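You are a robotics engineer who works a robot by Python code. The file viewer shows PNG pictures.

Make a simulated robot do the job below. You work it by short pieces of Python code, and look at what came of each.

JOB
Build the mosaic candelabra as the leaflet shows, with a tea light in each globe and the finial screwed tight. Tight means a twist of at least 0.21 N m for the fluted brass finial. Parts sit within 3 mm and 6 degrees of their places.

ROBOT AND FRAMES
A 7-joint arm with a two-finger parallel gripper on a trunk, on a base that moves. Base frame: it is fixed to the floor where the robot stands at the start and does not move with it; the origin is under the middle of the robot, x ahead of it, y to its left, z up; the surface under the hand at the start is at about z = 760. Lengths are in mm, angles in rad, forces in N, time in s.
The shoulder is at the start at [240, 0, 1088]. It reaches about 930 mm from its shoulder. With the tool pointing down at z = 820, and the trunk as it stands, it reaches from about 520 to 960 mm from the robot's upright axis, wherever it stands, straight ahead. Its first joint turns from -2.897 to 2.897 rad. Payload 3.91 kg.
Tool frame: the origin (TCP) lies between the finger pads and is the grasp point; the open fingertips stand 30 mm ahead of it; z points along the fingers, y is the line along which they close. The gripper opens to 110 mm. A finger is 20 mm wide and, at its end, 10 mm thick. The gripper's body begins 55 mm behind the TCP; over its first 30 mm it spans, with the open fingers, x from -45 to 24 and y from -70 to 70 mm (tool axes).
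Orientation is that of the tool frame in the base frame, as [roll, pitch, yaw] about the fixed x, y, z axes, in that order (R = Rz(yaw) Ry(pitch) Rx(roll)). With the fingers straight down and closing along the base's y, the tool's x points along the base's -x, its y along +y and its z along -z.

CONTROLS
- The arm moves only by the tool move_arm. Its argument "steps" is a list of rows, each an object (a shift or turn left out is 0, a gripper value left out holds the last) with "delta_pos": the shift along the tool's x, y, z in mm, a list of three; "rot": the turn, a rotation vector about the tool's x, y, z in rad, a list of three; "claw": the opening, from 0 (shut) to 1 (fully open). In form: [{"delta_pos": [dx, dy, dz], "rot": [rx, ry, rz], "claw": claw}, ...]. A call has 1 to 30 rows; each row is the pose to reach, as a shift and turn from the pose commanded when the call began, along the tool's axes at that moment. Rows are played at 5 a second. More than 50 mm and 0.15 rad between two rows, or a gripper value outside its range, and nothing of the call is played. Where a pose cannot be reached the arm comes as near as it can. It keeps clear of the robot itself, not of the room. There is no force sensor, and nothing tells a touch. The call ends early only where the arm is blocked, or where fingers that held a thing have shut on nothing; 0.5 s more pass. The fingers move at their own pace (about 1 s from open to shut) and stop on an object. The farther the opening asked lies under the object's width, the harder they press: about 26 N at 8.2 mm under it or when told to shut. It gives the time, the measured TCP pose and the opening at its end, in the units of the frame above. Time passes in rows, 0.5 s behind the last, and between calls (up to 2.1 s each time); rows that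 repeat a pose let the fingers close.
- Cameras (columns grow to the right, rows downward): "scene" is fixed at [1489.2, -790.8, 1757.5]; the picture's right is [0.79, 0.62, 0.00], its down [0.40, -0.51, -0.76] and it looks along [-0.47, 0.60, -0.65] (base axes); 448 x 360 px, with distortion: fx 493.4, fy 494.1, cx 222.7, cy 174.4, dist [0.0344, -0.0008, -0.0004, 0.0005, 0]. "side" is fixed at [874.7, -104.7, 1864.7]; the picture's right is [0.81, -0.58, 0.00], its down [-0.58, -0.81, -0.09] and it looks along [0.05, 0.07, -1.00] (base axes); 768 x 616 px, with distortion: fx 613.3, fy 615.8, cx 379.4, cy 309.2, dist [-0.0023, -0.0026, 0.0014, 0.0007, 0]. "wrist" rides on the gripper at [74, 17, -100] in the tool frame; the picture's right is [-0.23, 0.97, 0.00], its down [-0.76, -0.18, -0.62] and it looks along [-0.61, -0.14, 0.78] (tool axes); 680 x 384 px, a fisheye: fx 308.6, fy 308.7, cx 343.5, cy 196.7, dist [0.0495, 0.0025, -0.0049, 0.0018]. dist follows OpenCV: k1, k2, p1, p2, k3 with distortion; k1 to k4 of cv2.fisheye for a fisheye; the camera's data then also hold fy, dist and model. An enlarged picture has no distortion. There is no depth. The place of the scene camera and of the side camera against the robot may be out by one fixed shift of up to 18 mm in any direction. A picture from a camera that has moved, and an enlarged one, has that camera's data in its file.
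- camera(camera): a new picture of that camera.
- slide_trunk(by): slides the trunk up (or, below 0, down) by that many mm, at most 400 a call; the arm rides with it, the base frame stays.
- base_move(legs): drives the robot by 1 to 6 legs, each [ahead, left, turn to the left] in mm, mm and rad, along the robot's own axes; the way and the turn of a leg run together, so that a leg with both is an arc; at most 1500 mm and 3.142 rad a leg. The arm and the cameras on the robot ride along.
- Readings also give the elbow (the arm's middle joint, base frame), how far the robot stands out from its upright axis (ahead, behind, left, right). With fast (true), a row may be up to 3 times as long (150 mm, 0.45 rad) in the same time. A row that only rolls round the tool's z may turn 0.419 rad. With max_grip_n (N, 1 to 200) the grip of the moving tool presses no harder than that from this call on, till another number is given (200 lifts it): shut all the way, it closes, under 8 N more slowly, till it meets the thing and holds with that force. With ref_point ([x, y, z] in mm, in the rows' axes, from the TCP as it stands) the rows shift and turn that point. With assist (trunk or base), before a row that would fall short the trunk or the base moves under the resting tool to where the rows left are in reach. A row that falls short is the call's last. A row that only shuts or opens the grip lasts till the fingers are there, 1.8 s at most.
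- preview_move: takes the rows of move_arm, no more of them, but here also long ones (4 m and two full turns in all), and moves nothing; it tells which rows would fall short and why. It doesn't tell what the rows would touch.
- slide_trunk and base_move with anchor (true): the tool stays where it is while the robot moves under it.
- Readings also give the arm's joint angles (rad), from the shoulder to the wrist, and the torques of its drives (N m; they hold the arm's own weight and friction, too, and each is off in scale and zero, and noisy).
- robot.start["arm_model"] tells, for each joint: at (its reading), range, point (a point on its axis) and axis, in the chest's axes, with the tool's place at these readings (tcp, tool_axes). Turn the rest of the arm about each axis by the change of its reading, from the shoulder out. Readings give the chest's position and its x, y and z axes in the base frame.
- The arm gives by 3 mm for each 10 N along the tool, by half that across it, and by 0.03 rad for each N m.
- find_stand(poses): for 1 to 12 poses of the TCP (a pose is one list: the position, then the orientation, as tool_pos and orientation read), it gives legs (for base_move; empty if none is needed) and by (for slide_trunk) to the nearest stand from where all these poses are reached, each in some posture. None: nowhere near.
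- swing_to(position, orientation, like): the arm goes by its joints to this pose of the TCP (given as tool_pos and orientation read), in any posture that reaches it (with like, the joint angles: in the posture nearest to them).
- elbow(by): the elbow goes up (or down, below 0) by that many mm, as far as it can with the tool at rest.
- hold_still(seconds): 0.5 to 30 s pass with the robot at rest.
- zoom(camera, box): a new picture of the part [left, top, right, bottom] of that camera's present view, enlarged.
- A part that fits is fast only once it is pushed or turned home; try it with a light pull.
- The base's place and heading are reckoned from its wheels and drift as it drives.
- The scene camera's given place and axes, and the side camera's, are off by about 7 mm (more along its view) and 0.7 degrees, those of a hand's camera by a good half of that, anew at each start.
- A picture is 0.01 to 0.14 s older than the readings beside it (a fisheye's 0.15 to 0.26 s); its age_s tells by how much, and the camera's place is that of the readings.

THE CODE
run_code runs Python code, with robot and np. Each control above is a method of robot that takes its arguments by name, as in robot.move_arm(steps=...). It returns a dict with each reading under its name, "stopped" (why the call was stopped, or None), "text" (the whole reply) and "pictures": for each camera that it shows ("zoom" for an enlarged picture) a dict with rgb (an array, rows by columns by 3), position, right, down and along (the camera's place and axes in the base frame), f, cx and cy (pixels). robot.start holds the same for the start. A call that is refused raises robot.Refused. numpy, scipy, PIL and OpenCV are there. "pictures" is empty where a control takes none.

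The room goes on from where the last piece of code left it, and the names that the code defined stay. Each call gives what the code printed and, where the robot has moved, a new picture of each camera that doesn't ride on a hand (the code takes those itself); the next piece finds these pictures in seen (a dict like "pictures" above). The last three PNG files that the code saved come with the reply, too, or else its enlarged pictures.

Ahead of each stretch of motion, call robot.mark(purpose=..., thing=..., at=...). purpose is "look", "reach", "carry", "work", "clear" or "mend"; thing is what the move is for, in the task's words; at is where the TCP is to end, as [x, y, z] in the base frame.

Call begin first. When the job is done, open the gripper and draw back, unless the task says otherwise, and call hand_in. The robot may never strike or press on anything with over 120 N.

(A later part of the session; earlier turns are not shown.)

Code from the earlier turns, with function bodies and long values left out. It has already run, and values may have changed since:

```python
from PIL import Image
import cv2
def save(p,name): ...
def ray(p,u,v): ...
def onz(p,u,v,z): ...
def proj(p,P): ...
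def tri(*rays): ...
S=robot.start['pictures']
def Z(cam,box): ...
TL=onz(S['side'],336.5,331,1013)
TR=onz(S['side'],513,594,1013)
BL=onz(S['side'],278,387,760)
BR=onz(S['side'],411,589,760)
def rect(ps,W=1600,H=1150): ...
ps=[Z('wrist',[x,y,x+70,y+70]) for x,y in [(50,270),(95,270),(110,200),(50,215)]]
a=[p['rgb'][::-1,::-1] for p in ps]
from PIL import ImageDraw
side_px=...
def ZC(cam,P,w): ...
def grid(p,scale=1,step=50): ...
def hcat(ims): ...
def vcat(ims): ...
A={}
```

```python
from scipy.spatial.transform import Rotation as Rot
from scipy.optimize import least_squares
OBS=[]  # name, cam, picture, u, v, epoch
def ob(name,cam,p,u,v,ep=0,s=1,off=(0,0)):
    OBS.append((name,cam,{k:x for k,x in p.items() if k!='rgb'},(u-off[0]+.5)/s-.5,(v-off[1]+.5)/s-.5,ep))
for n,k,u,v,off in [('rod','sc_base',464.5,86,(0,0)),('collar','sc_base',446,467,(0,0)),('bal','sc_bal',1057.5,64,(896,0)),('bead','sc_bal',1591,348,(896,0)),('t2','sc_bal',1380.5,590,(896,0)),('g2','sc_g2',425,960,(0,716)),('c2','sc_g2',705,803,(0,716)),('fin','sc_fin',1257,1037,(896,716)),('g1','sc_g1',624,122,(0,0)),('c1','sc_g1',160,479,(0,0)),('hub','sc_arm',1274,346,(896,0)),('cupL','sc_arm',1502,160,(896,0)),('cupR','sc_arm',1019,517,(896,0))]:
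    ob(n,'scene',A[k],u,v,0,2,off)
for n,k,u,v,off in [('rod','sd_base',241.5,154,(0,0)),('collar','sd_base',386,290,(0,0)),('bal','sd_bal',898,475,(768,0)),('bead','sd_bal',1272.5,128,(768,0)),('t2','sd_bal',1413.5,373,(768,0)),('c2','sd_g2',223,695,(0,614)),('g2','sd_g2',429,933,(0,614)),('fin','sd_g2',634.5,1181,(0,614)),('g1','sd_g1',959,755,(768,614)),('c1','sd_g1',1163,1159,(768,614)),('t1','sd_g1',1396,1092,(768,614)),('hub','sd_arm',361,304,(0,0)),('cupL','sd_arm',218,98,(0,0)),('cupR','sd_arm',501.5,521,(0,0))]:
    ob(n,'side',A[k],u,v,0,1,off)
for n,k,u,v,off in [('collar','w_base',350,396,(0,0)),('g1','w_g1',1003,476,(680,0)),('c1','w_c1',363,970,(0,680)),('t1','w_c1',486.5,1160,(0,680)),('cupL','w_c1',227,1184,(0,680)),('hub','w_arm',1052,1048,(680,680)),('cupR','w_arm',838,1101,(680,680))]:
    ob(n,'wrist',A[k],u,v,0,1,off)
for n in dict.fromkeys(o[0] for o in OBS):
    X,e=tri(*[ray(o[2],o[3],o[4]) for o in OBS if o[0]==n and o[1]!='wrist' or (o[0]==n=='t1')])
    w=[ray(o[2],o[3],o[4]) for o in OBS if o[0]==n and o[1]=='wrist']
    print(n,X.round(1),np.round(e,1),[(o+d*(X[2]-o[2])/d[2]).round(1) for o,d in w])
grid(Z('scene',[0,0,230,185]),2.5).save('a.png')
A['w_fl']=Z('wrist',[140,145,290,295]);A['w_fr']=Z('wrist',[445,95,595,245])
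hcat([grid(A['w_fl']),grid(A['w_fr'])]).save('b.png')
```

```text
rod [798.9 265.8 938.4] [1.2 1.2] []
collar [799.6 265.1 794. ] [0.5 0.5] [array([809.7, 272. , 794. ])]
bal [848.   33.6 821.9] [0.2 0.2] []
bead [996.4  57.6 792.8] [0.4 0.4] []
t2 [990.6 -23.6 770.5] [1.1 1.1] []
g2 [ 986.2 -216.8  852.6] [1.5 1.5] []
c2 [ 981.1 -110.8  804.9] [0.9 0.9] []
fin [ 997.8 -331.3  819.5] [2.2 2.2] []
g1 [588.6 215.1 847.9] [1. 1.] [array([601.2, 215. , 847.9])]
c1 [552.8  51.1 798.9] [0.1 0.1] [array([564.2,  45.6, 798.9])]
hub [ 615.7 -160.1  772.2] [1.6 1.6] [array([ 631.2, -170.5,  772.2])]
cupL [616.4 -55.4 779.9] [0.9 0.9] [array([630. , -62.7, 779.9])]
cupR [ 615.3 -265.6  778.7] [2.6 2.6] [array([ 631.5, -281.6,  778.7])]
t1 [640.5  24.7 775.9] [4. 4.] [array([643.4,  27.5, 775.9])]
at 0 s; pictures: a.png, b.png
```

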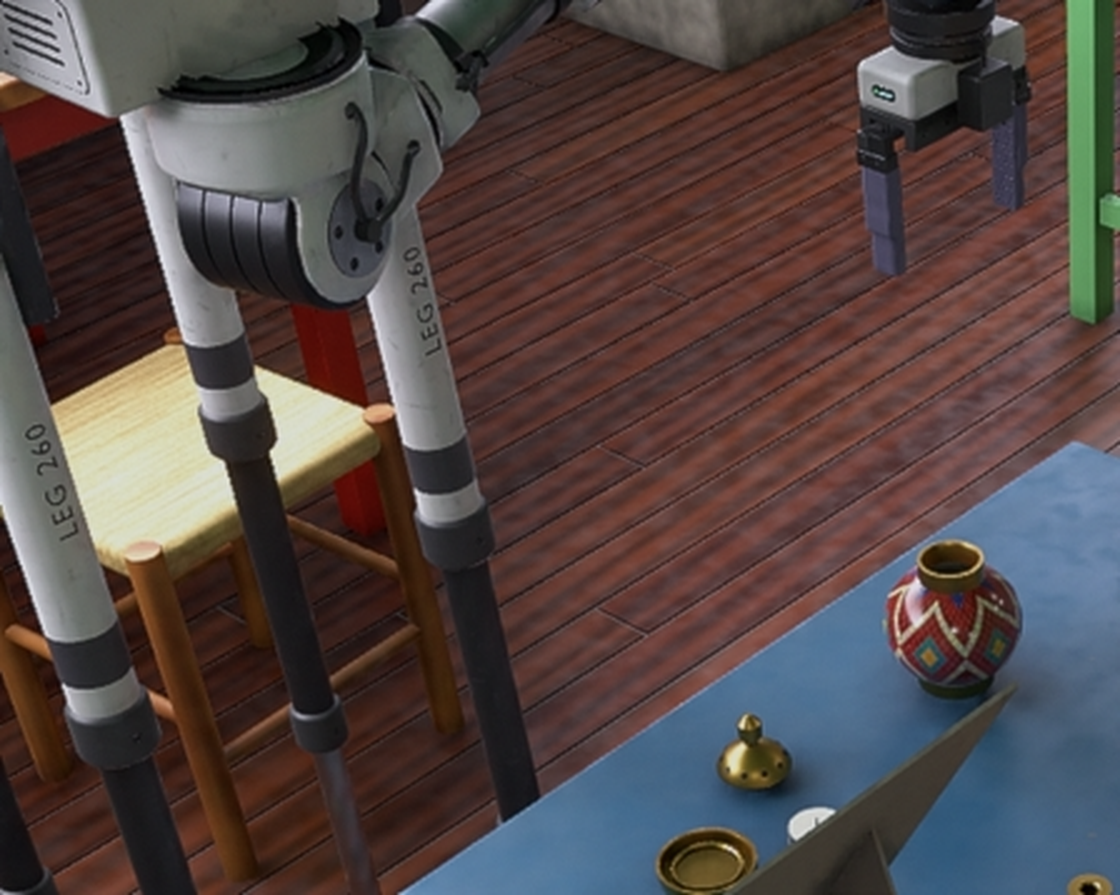

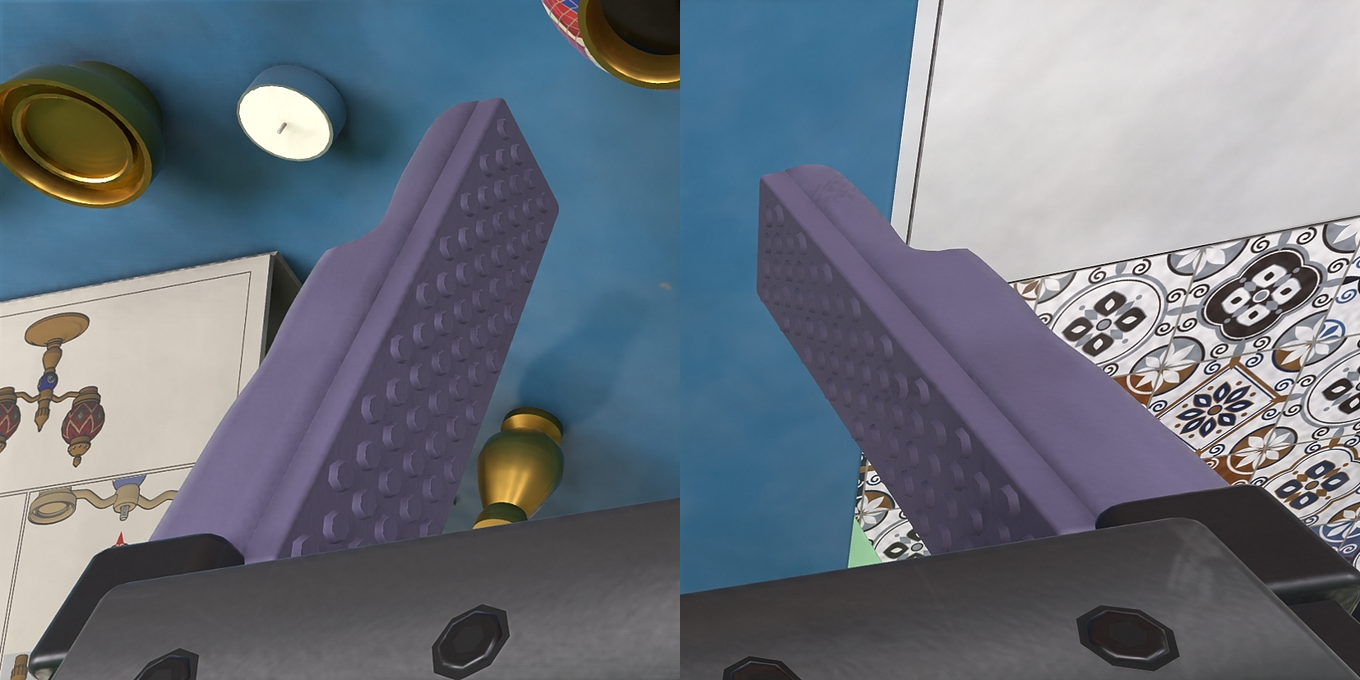

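```python
r=robot.camera(camera='wrist'); print({k:v for k,v in r.items() if k not in('pictures',)})
r=robot.zoom(camera='wrist',box=[140,145,290,295]); print({k:v for k,v in r.items() if k not in('pictures',)})
def Rof(o): return Rot.from_euler('xyz',o).as_matrix()
T0=np.array(robot.start['tool_pos']);R0=Rof(robot.start['orientation'])
p=A['w_fl']
print(R0.T@(p['position']-T0),R0.T@p['right'],R0.T@p['down'],R0.T@p['along'])
for k,y in(('w_fl',-55),('w_fr',55)):
    print(proj(A[k],[T0+R0@np.array(q) for q in [(10,y,30),(-10,y,30),(10,y,-40),(-10,y,-20)]]))
A['sc_grip']=Z('scene',[155,0,235,64])
im=grid(A['sc_grip'],3);d=ImageDraw.Draw(im)
for y in(-55,55):
    for x in(-10,10):
        for yy in (y,y*65/55):
            u,v=(proj(A['sc_grip'],T0+R0@np.array([x,yy,30]))[0]+.5)*3-.5
            d.ellipse([u-2,v-2,u+2,v+2],fill='yellow');print(x,yy,u,v)
im.save('a.png')
A['sd_grip']=Z('side',[0,250,128,352])
im=grid(A['sd_grip'],1.5);d=ImageDraw.Draw(im)
for y in(-55,):
    for x in(-10,10):
        for yy in (y,y*65/55):
            u,v=(proj(A['sd_grip'],T0+R0@np.array([x,yy,30]))[0]+.5)*1.5-.5
            d.ellipse([u-2,v-2,u+2,v+2],fill='yellow');print(x,yy,u,v)
im.save('b.png')
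```

```text
{'stopped': None, 'text': 'taken', 'taken': ''}
{'stopped': None, 'text': '3.64 times; it has an f, cx and cy of its own', '3.64 times; it has an f, cx and cy of its own': ''}
[ 71.75359094  18.72790643 -99.05482173] [-2.28324285e-01  9.73511405e-01 -1.20305837e-04] [-0.76168712 -0.17884127 -0.62277199] [-0.60636898 -0.14211297  0.78239866]
[[441.36920581  84.68987342]
 [506.00439414 202.40948245]
 [188.23167779 516.48588523]
 [387.13178329 478.33844437]]
[[ 29.12323212 164.23537695]
 [ 29.59136078 288.01147695]
 [276.02663683 495.26125   ]
 [160.02909875 508.22366013]]
-10 -55 548.1247654080494 897.0162246287787
-10 -65.0 512.3760571365481 917.0545037958902
10 -55 466.8710344365844 866.1880624426656
10 -65.0 431.0240694940825 885.9849562541925
-10 55 923.7564022485803 686.4628377526885
-10 65.0 956.3816819312106 668.1753388808254
10 55 843.6375635086465 658.1144645874217
10 65.0 876.3702472946196 640.037467940242
-10 -55 222.28093415262902 429.8612388013523
-10 -65.0 257.9963149895741 483.21540948819984
10 -55 111.09752692191478 506.4972127917831
10 -65.0 146.7580772670874 559.9829953354567
at 0 s; pictures: a.png, b.png
```

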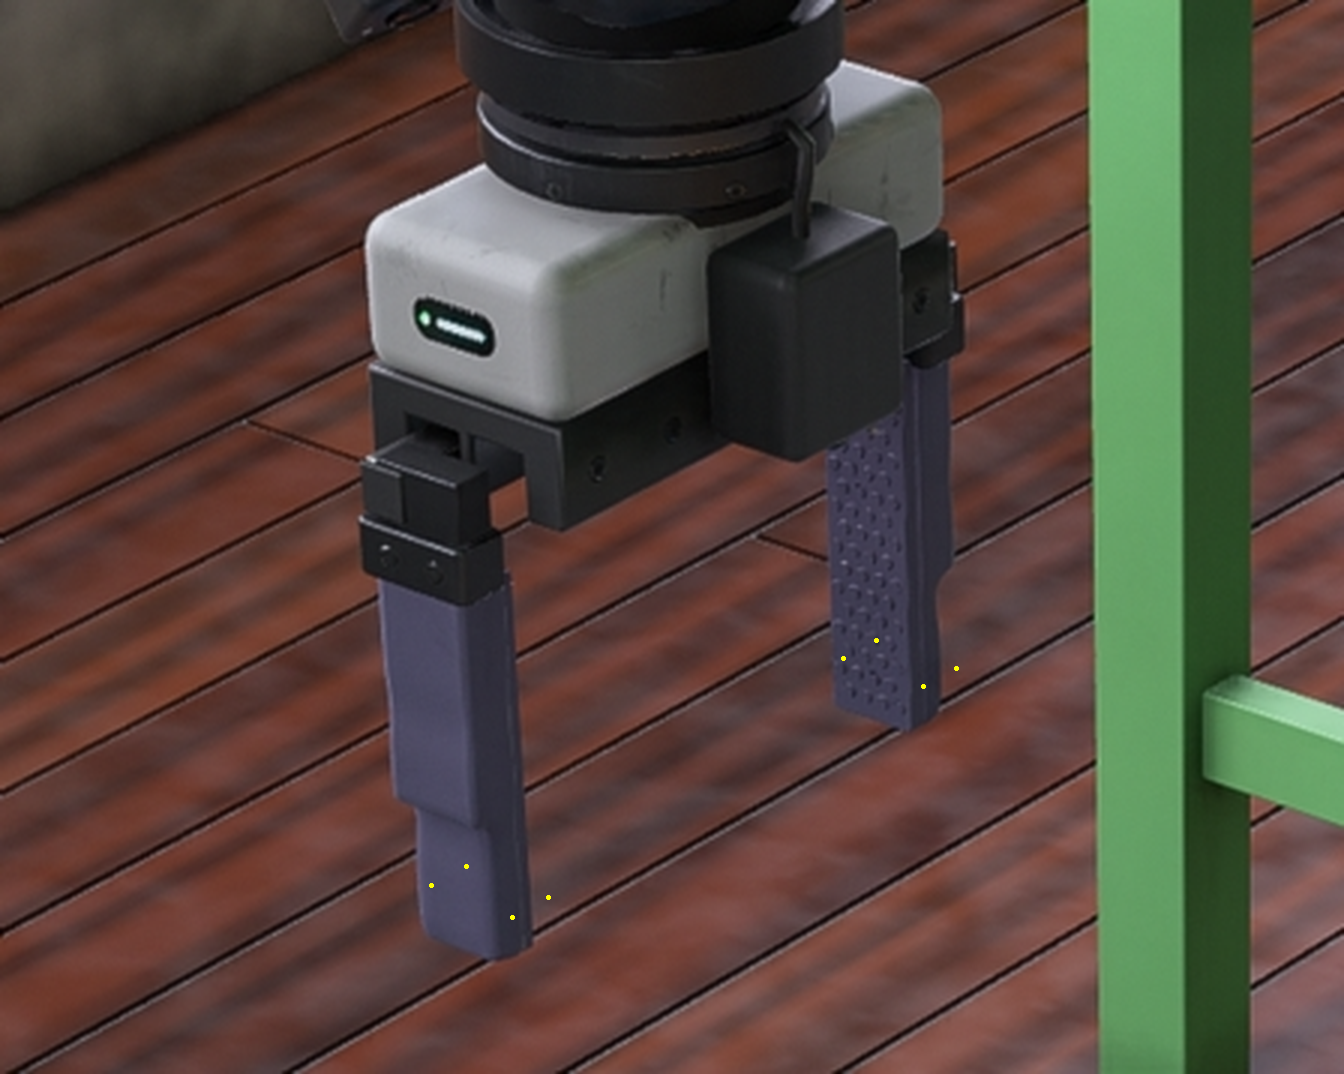

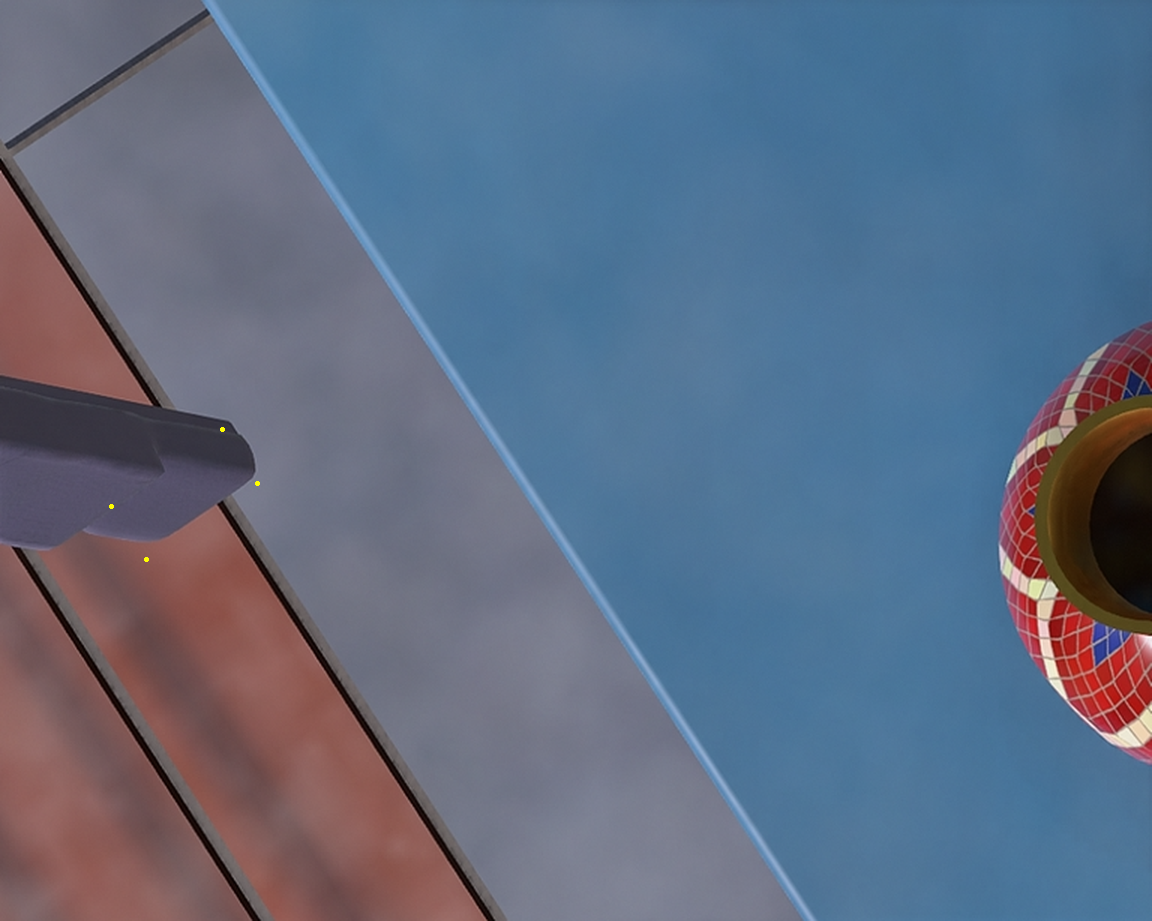

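```python
p=A['w_fl']
MC=R0.T@np.array([p['right'],p['down'],p['along']]).T; U,_,Vt=np.linalg.svd(MC); MC=U@Vt
MT=R0.T@(p['position']-T0)
POSES=[dict(T=T0,R=R0,be=0,base=np.array(robot.start['robot x, y, heading']))]
# tool-frame points are tuples; lines ('L',x,y) run along tool z
for q,k,u,v,off in [((10,-55,30),'w_fl',503,96,(0,0)),((-10,-55,30),'w_fl',560,209,(0,0)),((10,55,30),'w_fr',760,175,(680,0)),((-10,55,30),'w_fr',757,297,(680,0)),
   (('L',10,-55),'w_fl',275,558,(0,0)),(('L',-10,-55),'w_fl',443,531,(0,0)),(('L',10,55),'w_fr',1058,533,(680,0)),(('L',-10,55),'w_fr',930,552,(680,0))]:
    ob(q,'wrist',A[k],u,v,0,1,off)
for q,u,v in [((-10,-55,30),532,945),((-10,55,30),907,732),((10,55,30),832,705),((-10,-65,30),497,963)]:
    ob(q,'scene',A['sc_grip'],u,v,0,3)
ob((-10,-55,30),'side',A['sd_grip'],231,420,0,1.5)
CAL={}
PT={}
VERT=[('rod','collar')]; SAMEZ=[('g1','g2'),('c1','c2'),('t1','t2'),('cupL','cupR')]
def orth(p):
    M=np.array([p['right'],p['down'],p['along']]).T;U,_,Vt=np.linalg.svd(M);return U@Vt
def camdir(p,u,v):
    o,d=ray(p,u,v); M=np.array([p['right'],p['down'],p['along']]).T
    c=np.linalg.solve(M,d);return c/np.linalg.norm(c)
def rv(x): return cv2.Rodrigues(np.array(x,float))[0]
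FIX={c:(np.array(S[c]['position']),orth(S[c])) for c in('scene','side')}
def toolpose(i,C):
    P=POSES[i];T,R=P['T'],P['R']
    x=C.get(('p',i),np.zeros(6));T=T+x[:3];R=rv(x[3:])@R
    if P['be']>0:
        b=C.get(('b',P['be']))
        if b is None:
            b=next((C[('b',j)] for j in range(P['be'],0,-1) if ('b',j) in C),np.zeros(3))
        Rz=rv([0,0,b[2]]);T=Rz@T+[b[0],b[1],0];R=Rz@R
    return T,R
def campose(cam,i,C):
    x=C[cam]
    if cam=='wrist':
        T,R=toolpose(i,C);return T+R@(MT+x[:3]),R@rv(x[3:])@MC
    return FIX[cam][0]+x[:3],rv(x[3:])@FIX[cam][1]
def BA(verbose=True):
    global CAL,PT
    names=[n for n in dict.fromkeys(o[0] for o in OBS) if isinstance(n,str)]
    keys=[('scene',6),('side',6),('wrist',6)]+[(('p',i),6) for i in sorted({o[5] for o in OBS if o[1]=='wrist' or not isinstance(o[0],str)})]+[(('b',j),3) for j in range(1,max(P['be'] for P in POSES)+1)]
    dirs=[camdir(o[2],o[3],o[4]) for o in OBS]
    x0=[CAL.get(k,np.zeros(n)) for k,n in keys]
    for n in names:
        rs=[ray(o[2],o[3],o[4]) for o in OBS if o[0]==n]
        x0.append(PT[n] if n in PT else tri(*rs)[0])
    x0=np.concatenate(x0)
    def unpack(x):
        C={};j=0
        for k,n in keys:C[k]=x[j:j+n];j+=n
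        return C,{n:x[j+3*i:j+3*i+3] for i,n in enumerate(names)}
    def f(x,show=False):
        C,P=unpack(x);res=[];cc={}
        for o,d in zip(OBS,dirs):
            key=(o[1],o[5] if o[1]=='wrist' else 0)
            if key not in cc: cc[key]=campose(o[1],o[5],C)
            c,Rc=cc[key]
            if isinstance(o[0],str):X=P[o[0]]
            else:
                T,R=toolpose(o[5],C)
                if o[0][0]=='L':
                    X=T+R@np.array([o[0][1],o[0][2],0]);n=np.cross(R[:,2],Rc@d);e=(X-c)@n/np.linalg.norm(n)
                    res.append([e/0.3]);
                    if show and abs(e)>0.5:print(o[0],o[1],o[5],round(e,2))
                    continue
                X=T+R@np.array(o[0],float)
            q=Rc.T@(X-c);L=np.linalg.norm(q);e=q-d*(q@d)
            sg=(0.12+0.0006*L if o[1]=='wrist' else 0.3) if isinstance(o[0],str) else (0.3 if o[1]=='wrist' else 0.6)
            res.append(e/sg)
            if show and np.linalg.norm(e)>0.5:print(o[0],o[1],o[5],e.round(2))
        for c in('scene','side'):res.append(C[c]/[12,12,12,.012,.012,.012])
        res.append(C['wrist']/[5,5,5,.008,.008,.008])
        for k,n in keys:
            if k[0]=='p':res.append(C[k]/PSIG)
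            if k[0]=='b':res.append((C[k]-C.get(('b',k[1]-1),0))/[5,5,.008])
        for a,b in VERT:
            if a in P and b in P:res.append((P[a]-P[b])[:2]/0.1)
        for a,b in SAMEZ:
            if a in P and b in P:res.append([(P[a]-P[b])[2]/0.1])
        return np.concatenate(res)
    s=least_squares(f,x0,x_scale='jac',method='lm')
    CAL,PT=unpack(s.x)
    if verbose:
        print('cost',s.cost);f(s.x,True)
        for k,v in CAL.items():
            if verbose>1 or k[0]!='p' or k[1]>=len(POSES)-4:print(k,v[:3].round(3 if k[0]=='b' else 1),v[3:].round(4))
        print({k:v.round(1).tolist() for k,v in PT.items()})
PSIG=np.array([.4,.4,.4,.0015,.0015,.0015])
def fixp(p,cam,i=-1):
    if i<0:i+=len(POSES)
    c,R=campose(cam,i,CAL);q=dict(p);q.update(position=c,right=R[:,0],down=R[:,1],along=R[:,2]);return q
np.set_printoptions(suppress=True,linewidth=160)
BA()
```

```text
cost 13.88585377067531
hub wrist 0 [-0.49 -0.25 -0.46]
(10, 55, 30) scene 0 [-0.44 -0.29 -0.09]
scene [6.5 6.9 7. ] [-0.0036  0.0058  0.001 ]
side [ 3.4 -5.6  0.5] [0.0082 0.0005 0.0092]
wrist [ 3.5 -7.3  0.1] [-0.0015 -0.0023 -0.0001]
('p', 0) [-0. -0. -0.] [ 0.     -0.0002 -0.0004]
{'rod': [799.8, 266.2, 946.8], 'collar': [799.8, 266.2, 802.3], 'bal': [849.7, 35.0, 831.6], 'bead': [996.9, 60.7, 799.9], 't2': [991.5, -20.5, 778.4], 'g2': [988.2, -213.1, 860.9], 'c2': [982.4, -107.5, 812.9], 'fin': [1000.1, -326.8, 827.7], 'g1': [592.3, 212.6, 860.9], 'c1': [557.6, 49.4, 812.9], 'hub': [621.4, -159.6, 786.4], 'cupL': [621.1, -55.7, 793.5], 'cupR': [621.7, -264.2, 793.5], 't1': [639.3, 23.1, 778.4]}
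at 0 s; pictures: none, as the robot has not moved
```

```python
def elev(p,ax,w,z0,z1,s=8):
    # resample picture on the vertical plane through the axis that faces the camera
    d=np.array(ax[:2])-p['position'][:2];d/=np.linalg.norm(d);e=np.array([d[1],-d[0],0])
    a,z=np.meshgrid(np.arange(-w*s,w*s)/s,z1-np.arange(0,(z1-z0)*s)/s)
    P=np.array([ax[0],ax[1],0])+a[...,None]*e+z[...,None]*np.array([0,0,1.])
    q=proj(p,P.reshape(-1,3)).reshape(a.shape+(2,)).astype(np.float32)
    im=cv2.remap(p['rgb'],q[...,0],q[...,1],cv2.INTER_CUBIC)
    im=Image.fromarray((255*(im/255.)**0.7).astype(np.uint8));dr=ImageDraw.Draw(im,'RGBA')
    for zz in range(int(np.ceil(z0/10)*10),z1,10):
        dr.line([0,(z1-zz)*s,2*w*s,(z1-zz)*s],fill=(255,255,255,70));dr.text((0,(z1-zz)*s),str(zz),fill='yellow')
    for aa in range(-(w//10)*10,w,10):
        dr.line([(aa+w)*s,0,(aa+w)*s,(z1-z0)*s],fill=(255,255,255,70));dr.text(((aa+w)*s,0),str(aa),fill='yellow')
    return im
def ZF(cam,P,w=None):
    w=w or dict(scene=75,side=128,wrist=100)[cam]
    p=fixp(S[cam],cam)
    H,W=p['rgb'].shape[:2]
    u,v=proj(p,P)[0]
    h=w*H/W if cam!='wrist' else w
    l=min(max(u-w/2,0),W-w);t=min(max(v-h/2,0),H-h)
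    return fixp(Z(cam,[round(l),round(t),round(l+w),round(t+h)]),cam)
ims=[elev(ZF('scene',[*PT[k][:2],795]),PT[k],w,735,850) for k,w in[('bal',26),('bead',26),('fin',22),('c2',28)]]
hcat(ims).save('a.png')
ims=[elev(ZF('scene',[*PT[k][:2],805]),PT[k],w,730,885,6) for k,w in[('g1',52),('t2',24),('cupR',36),('hub',22)]]
hcat(ims).save('b.png')
ims=[elev(ZF('wrist',[*PT[k][:2],780],60),PT[k],w,730,830,8) for k,w in[('cupL',36),('cupR',36),('hub',22)]]
hcat(ims).save('c.png')
```

```text
at 0 s; pictures: a.png, b.png, c.png
```

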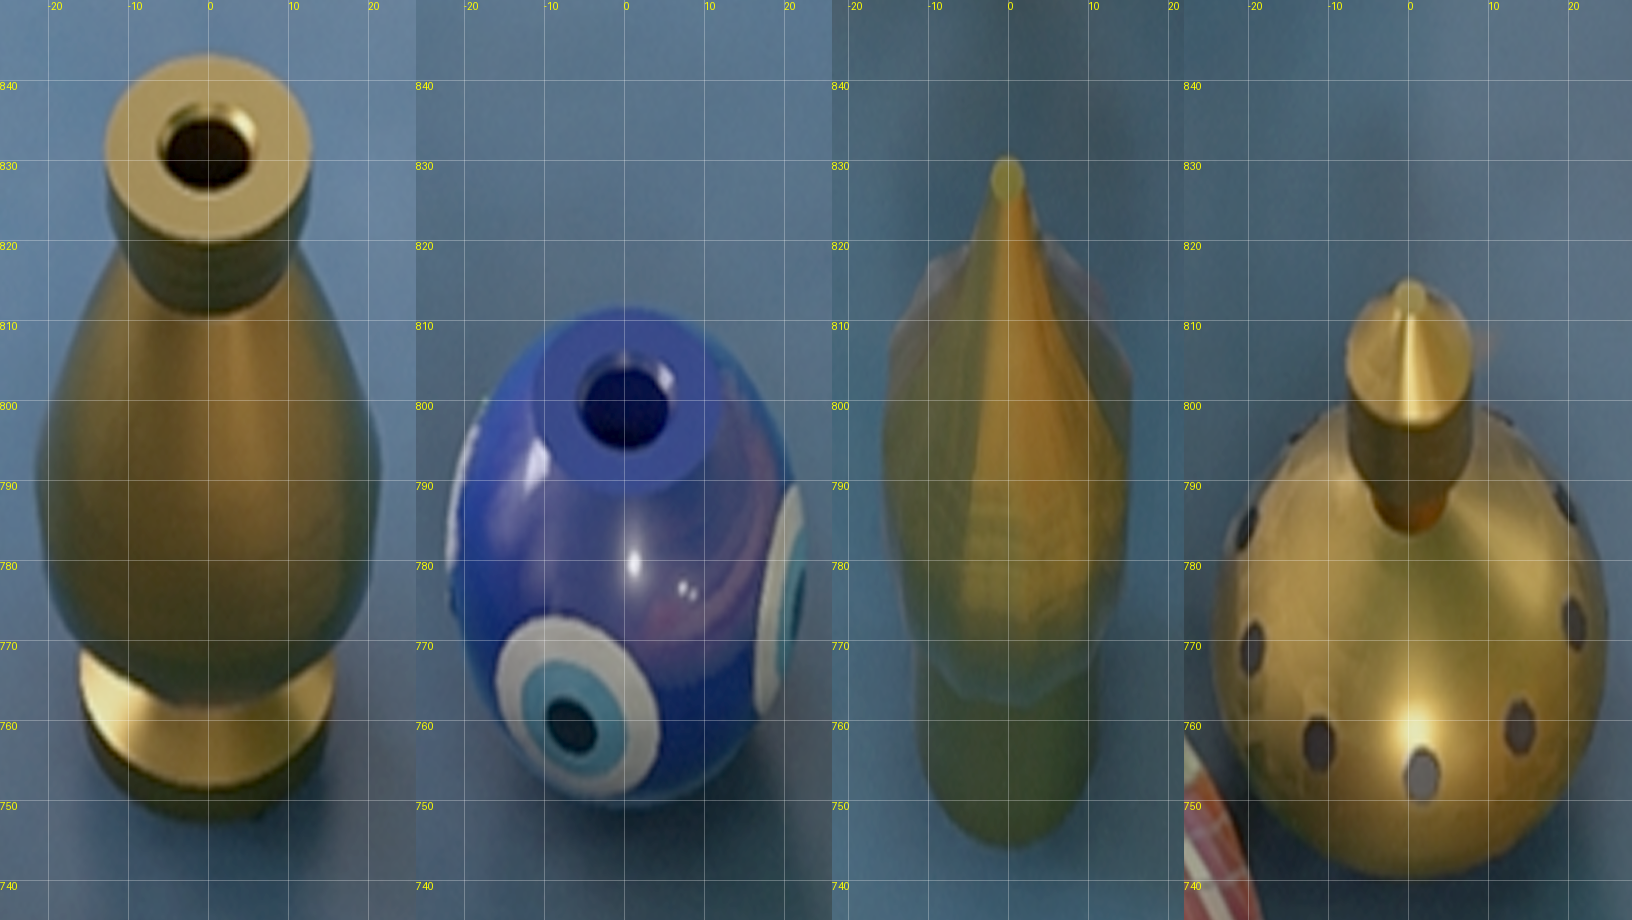

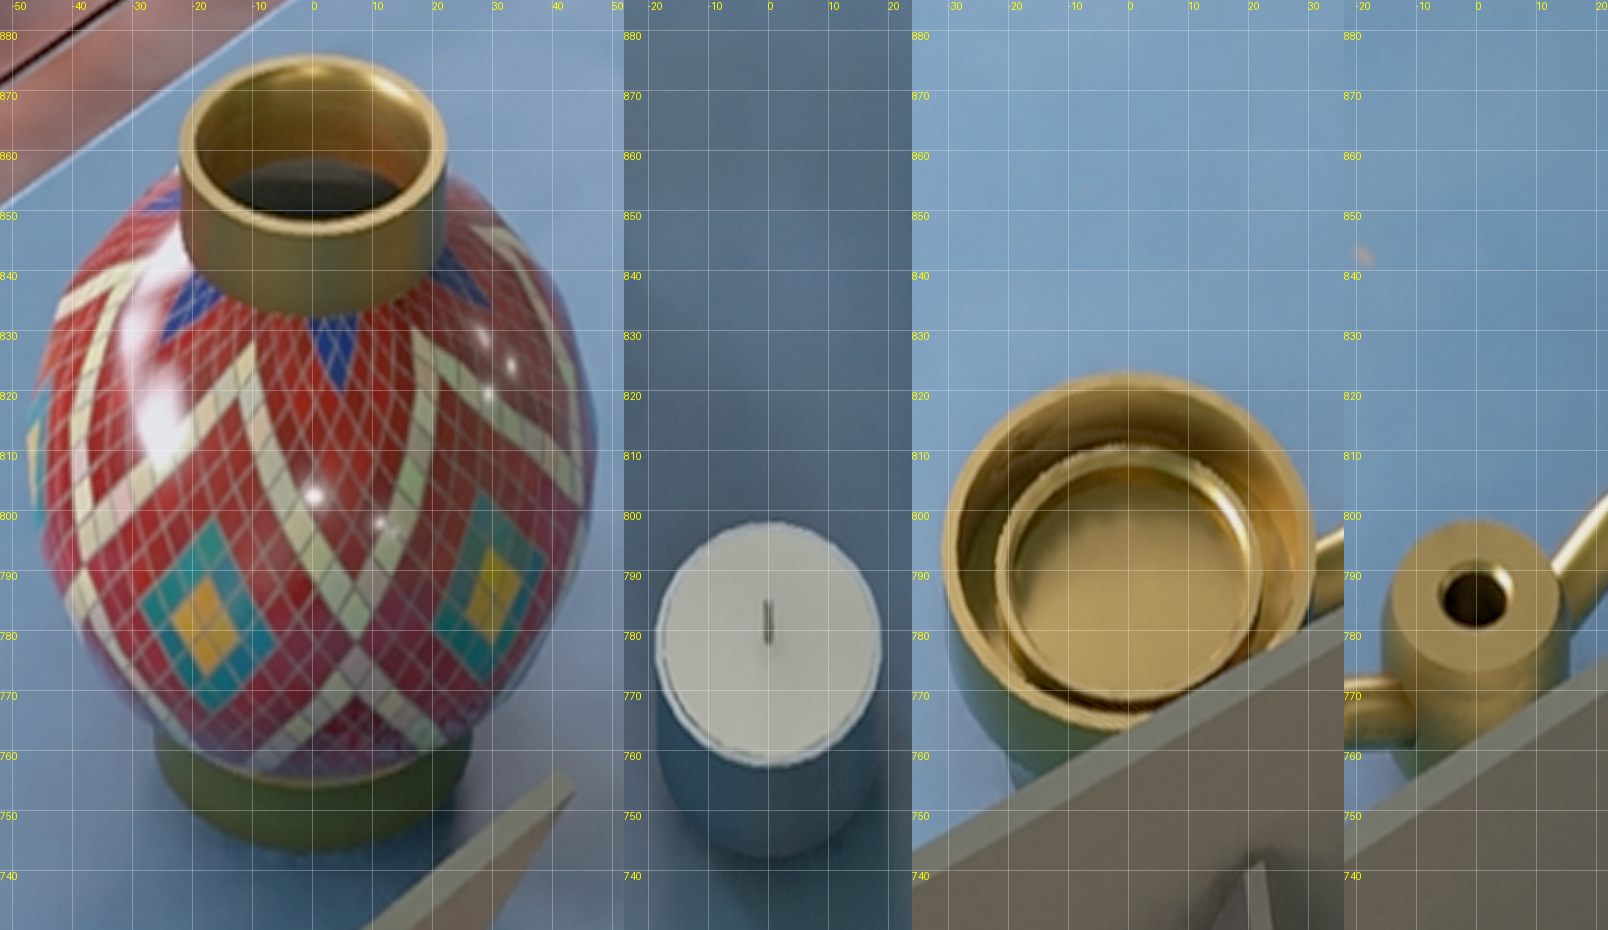

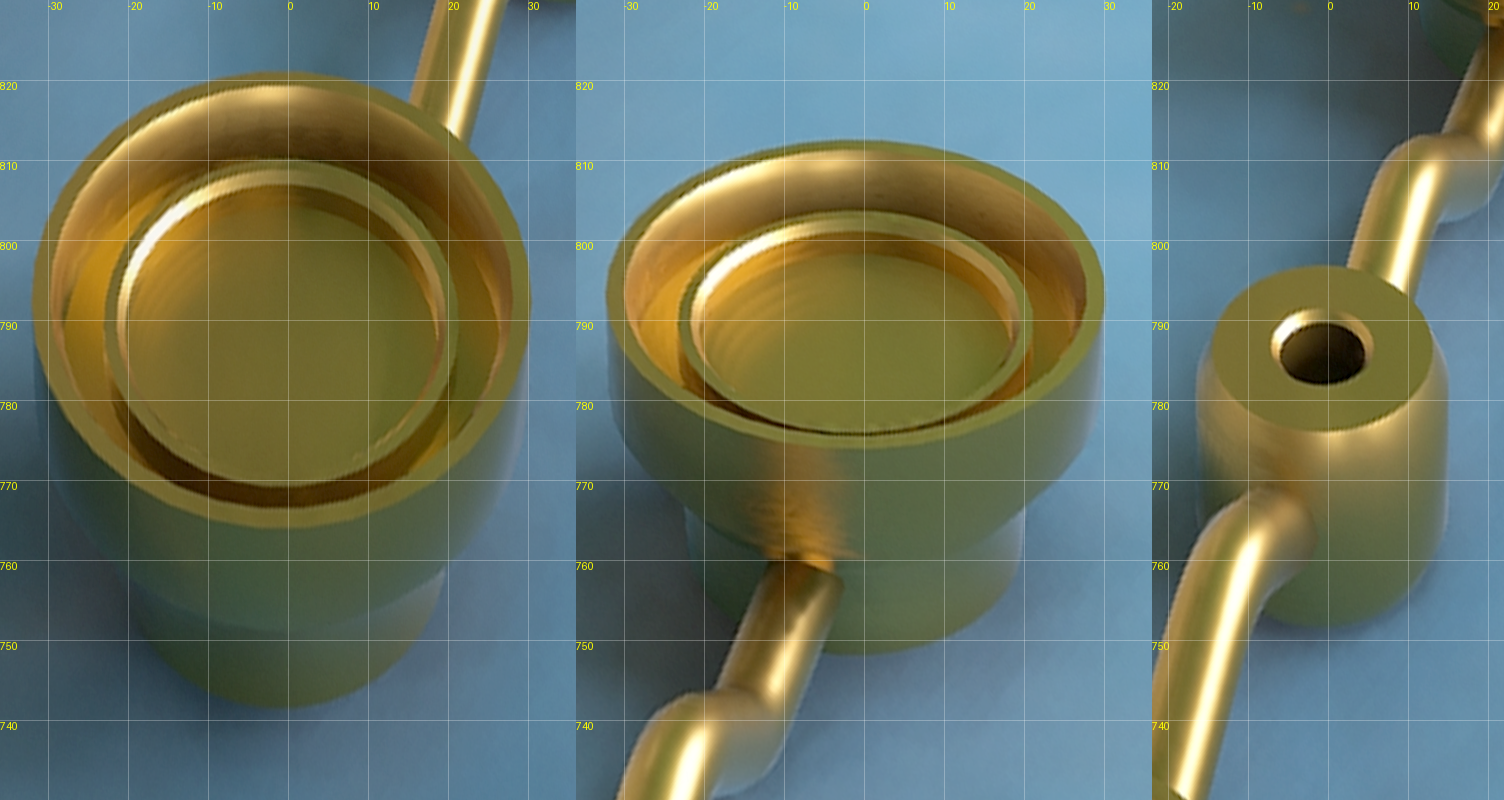

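```python
sd=fixp(S['side'],'side');sc=fixp(S['scene'],'scene');wr=fixp(S['wrist'],'wrist',0)
for uv in[(6,222),(275,41),(258,614),(628,538),(514,612)]:print('table',onz(sd,*uv,762).round(0))
for uv in[(366,327),(501,525),(278,387),(411,589)]:print('stand',onz(sd,*uv,764).round(0))
print(tri(ray(sd,336.5,331),ray(sc,207,143)),tri(ray(sd,513,594),ray(sc,75,238)))
print('wood',tri(ray(sd,374,117),ray(sc,347,185)))
for z in (200,300,400):print('feet',[onz(sd,*uv,z).round(0) for uv in[(121,437),(183,531),(45,495)]])
def ori(psi): # psi: turn about vertical from the start attitude
    return [np.pi,0,(np.pi+psi+np.pi)%(2*np.pi)-np.pi]
P=[[850,35,854]+ori(-1.2),[800,266,1050]+ori(0),[997,61,802]+ori(0),[621,-160,797]+ori(-1.57),[1000,-327,812]+ori(0),[639,23,801]+ori(0),[592,213,880]+ori(0),[558,49,825]+ori(0),[728,341,1110]+ori(0),[988,-213,1170]+ori(0)]
print(robot.find_stand(poses=P))
print(robot.preview_move(steps=[dict(delta_pos=[-325,-268,100],rot=[0,0,1.2])]))
grid(Z('side',[0,380,290,616]),1.3).save('a.png')
grid(Z('wrist',[60,0,400,130]),1.3).save('b.png')
```

```text
table [463. 507. 762.]
table [1064.  509.  762.]
table [ 461. -331.  762.]
table [1060. -595.  762.]
table [ 825. -581.  762.]
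stand [896. -33. 764.]
stand [ 892. -450.  764.]
stand [706. -30. 764.]
stand [ 702. -448.  764.]
(array([ 853.13287717,  -34.00314063, 1018.69965427]), [np.float64(2.9237179939536655), np.float64(2.9237179939535474)]) (array([ 850.38602159, -447.6158209 , 1028.53754102]), [np.float64(0.5640760136333817), np.float64(0.5640760136333401)])
wood (array([1119.28090925,  260.56323392,  814.55685027]), [np.float64(0.3329092147680827), np.float64(0.33290921476864677)])
feet [array([199., 143., 200.]), array([ 202., -157.,  200.]), array([-50., 132., 200.])]
feet [array([239., 127., 300.]), array([ 242., -154.,  300.]), array([  6., 117., 300.])]
feet [array([280., 112., 400.]), array([ 283., -151.,  400.]), array([ 62., 103., 400.])]
{'stopped': None, 'text': 'legs: None\nby: None', 'legs': None, 'by': None, 'pictures': {}}
{'stopped': None, 'text': 'every row is in reach', 'every row is in reach': '', 'pictures': {}}
at 0 s; pictures: scene, side, a.png, b.png
```

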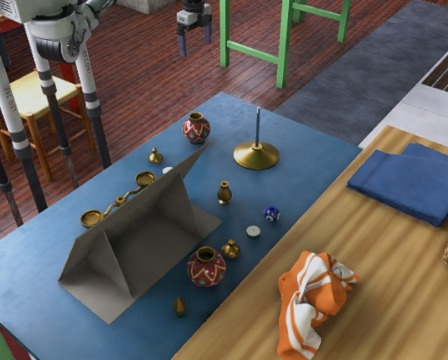

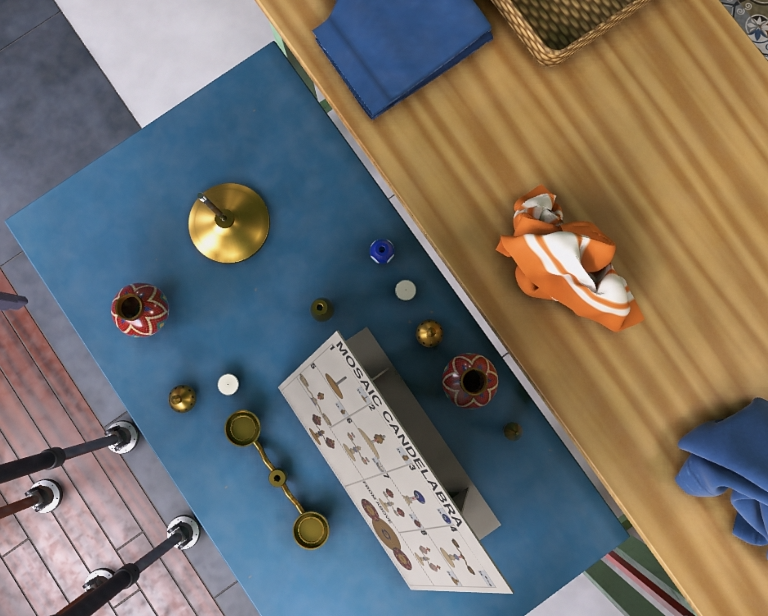

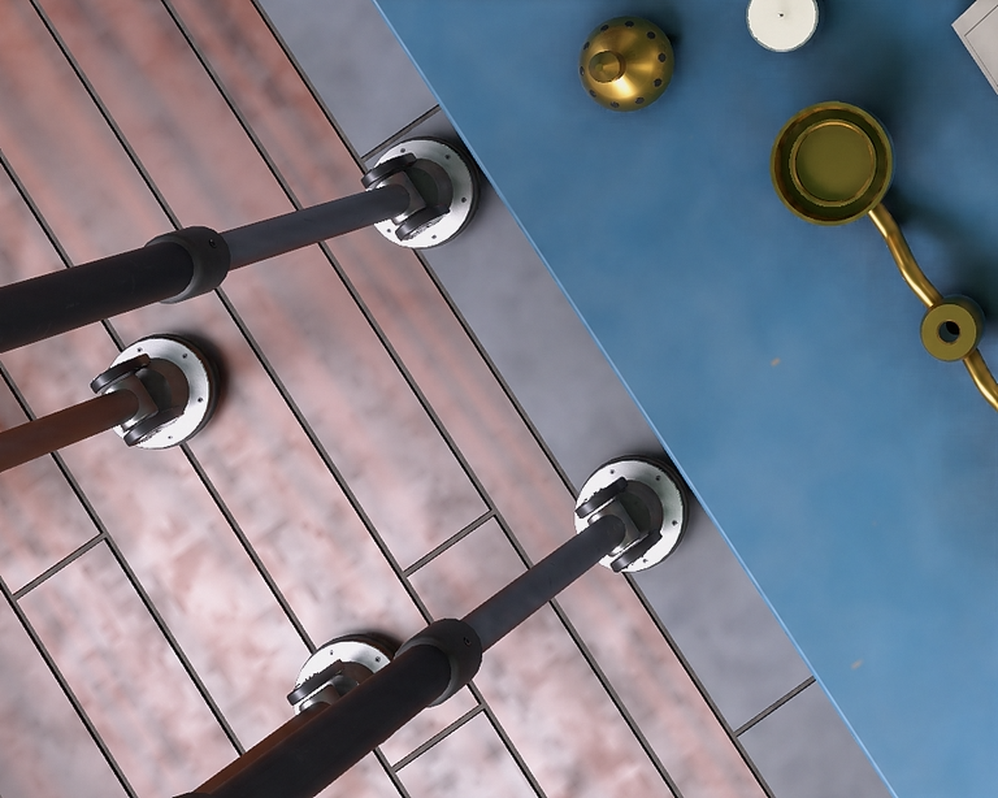

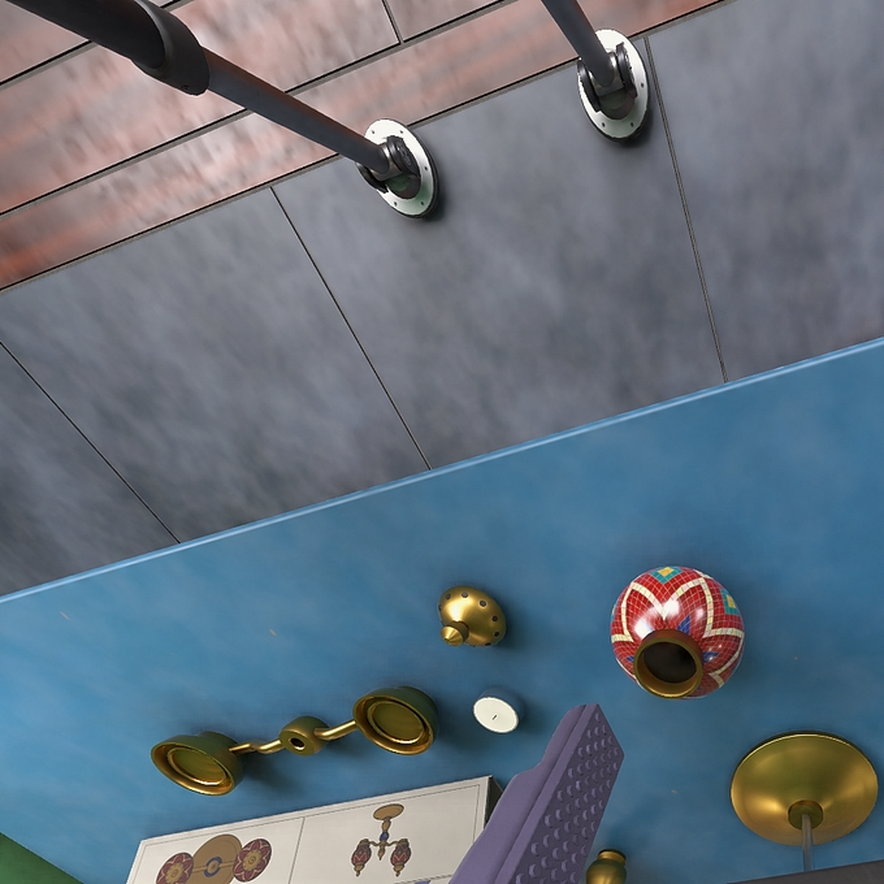

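```python
AM=robot.start['arm_model'];Q0=np.array(AM['at']);AX=np.array(AM['axis']);AP=np.array(AM['point']);RNG=np.array(AM['range'])
def fk(q,chest):
    R=np.eye(3);t=np.zeros(3);pts=[];axs=[]
    for i in range(7):
        pts.append(R@AP[i]+t);axs.append(R@AX[i])
        Ri=rv(AX[i]/np.linalg.norm(AX[i])*(q[i]-Q0[i]))
        t=t+R@(AP[i]-Ri@AP[i]);R=R@Ri
    return R@np.array(AM['tcp'])+t+chest,R@np.array(AM['tool_axes']).T,np.array(pts)+chest,np.array(axs)
RD=np.diag([-1.,1,-1])
def Rpsi(psi): return rv([0,0,psi])@RD
def ik(T,R,chest,q3,q0=None):
    q0=np.array([-0.5,1.7,q3,1.2,-.5,-1.2,0]) if q0 is None else np.array(q0)
    def f(q):
        t,r,_,_=fk(q,chest);return np.r_[t-T,200*Rot.from_matrix(r@R.T).as_rotvec(),100*(q[2]-q3)]
    s=least_squares(f,np.clip(q0,RNG[:,0]+1e-3,RNG[:,1]-1e-3),bounds=(RNG[:,0],RNG[:,1]));return s.x,s.cost
def leafdist(a,b):
    L=np.linspace(a,b,60);E=np.vstack([np.linspace([853,-32,1028],[850,-449,1028],100),np.linspace([853,-32,1028],[706,-30,762],60)])
    return np.linalg.norm(L[:,None]-E[None],axis=2).min()
TG=dict(bal=(850,35,854),rodhi=(800,266,1060),bead=(997,61,802),hub=(621,-160,797),fin=(1000,-327,815),t1=(639,23,801),t2=(991,-20,801),g1=(592,213,880),g2=(988,-213,880),c1=(558,49,825),c2=(982,-107,825),cup=(728,341,1110))
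for b in [(105,-150,79),(105,-60,79),(105,-300,79)]:
    ch=np.array([139.4+b[0],b[1],1088.6+b[2]]);print(b)
    for k,T in TG.items():
        out=[]
        for q3 in(0,0.6,1.2):
            q,c=ik(np.array(T),Rpsi(0),ch,q3);_,_,pts,_=fk(q,ch);out.append((round(c),round(leafdist(pts[3],pts[5]))))
        d=R0.T@(np.array(T)-np.array(b)-T0)
        print(' ',k,out,robot.preview_move(steps=[dict(delta_pos=(R0.T@np.array([200,-100,0])).tolist()),dict(delta_pos=d.tolist())])['text'])
```

```text
(105, -150, 79)
  bal [(727, 63), (312, 78), (0, 74)] every row is in reach
  rodhi [(3457, 348), (657, 366), (0, 375)] every row is in reach
  bead [(0, 40), (0, 61), (0, 77)] every row is in reach
  hub [(15735, 157), (7476, 175), (2303, 196)] every row is in reach
  fin [(0, 18), (0, 13), (0, 6)] every row is in reach
  t1 [(794, 196), (5078, 185), (1089, 182)] every row is in reach
  t2 [(0, 20), (0, 7), (0, 27)] every row is in reach
  g1 [(2657, 287), (2219, 377), (84, 358)] every row is in reach
  g2 [(0, 11), (0, 17), (0, 43)] every row is in reach
  c1 [(14099, 289), (6303, 280), (1629, 273)] every row is in reach
  c2 [(0, 28), (0, 22), (0, 2)] every row is in reach
  cup [(3813, 443), (763, 460), (0, 469)] every row is in reach
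(105, -60, 79)
  bal [(1025, 68), (585, 81), (0, 74)] every row is in reach
  rodhi [(4826, 391), (1055, 389), (0, 384)] every row is in reach
  bead [(0, 61), (0, 89), (0, 109)] every row is in reach
  hub [(14818, 153), (6864, 176), (1961, 199)] every row is in reach
  fin [(0, 20), (0, 21), (0, 23)] every row is in reach
  t1 [(14056, 171), (6365, 170), (1690, 173)] every row is in reach
  t2 [(0, 2), (0, 30), (0, 51)] every row is in reach
  g1 [(9795, 399), (3562, 380), (400, 362)] every row is in reach
  g2 [(0, 17), (0, 22), (0, 47)] every row is in reach
  c1 [(16243, 272), (7822, 266), (2502, 263)] every row is in reach
  c2 [(0, 28), (0, 23), (0, 3)] every row is in reach
  cup [(5030, 493), (1107, 489), (0, 486)] every row is in reach
(105, -300, 79)
  bal [(38, 58), (0, 68), (0, 73)] every row is in reach
  rodhi [(23, 309), (23, 309), (23, 309)] would fall short: row 2 (row 2: the arm is stretched; short by 13.0 mm and 0.0 rad; no clear posture reaches the last pose from here; it does with the base 71.0 mm ahead and 71.0 to the left; it does with the tool turned by [0.524, 0.0, 0.0] rad about the base axes; with assist the robot looks for a place from which the rows are in reach)
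  bead [(394, 17), (394, 17), (394, 17)] would fall short: row 2 (row 2: the arm is stretched; short by 56.0 mm and 0.0 rad; no clear posture reaches the last pose from here; it does with the base 71.0 mm ahead and 71.0 to the left; with assist the robot looks for a place from which the rows are in reach)
  hub [(13891, 165), (6296, 189), (1663, 207)] every row is in reach
  fin [(0, 31), (0, 25), (0, 4)] every row is in reach
  t1 [(590, 186), (546, 188), (51, 187)] every row is in reach
  t2 [(0, 7), (0, 8), (0, 10)] every row is in reach
  g1 [(771, 280), (223, 344), (0, 354)] every row is in reach
  g2 [(0, 12), (0, 20), (0, 45)] every row is in reach
  c1 [(1216, 267), (1202, 269), (248, 276)] every row is in reach
  c2 [(0, 17), (0, 12), (0, 6)] every row is in reach
  cup [(356, 379), (356, 379), (356, 379)] would fall short: row 2 (row 2: the arm is stretched; short by 56.0 mm and 0.0 rad; no clear posture reaches the last pose from here; it does with the base 71.0 mm ahead and 71.0 to the left; it does with the tool turned by [0.524, 0.0, 0.0] rad about the base axes; with assist the robot looks for a place from which the rows are in reach)
at 0 s; pictures: scene, side
```

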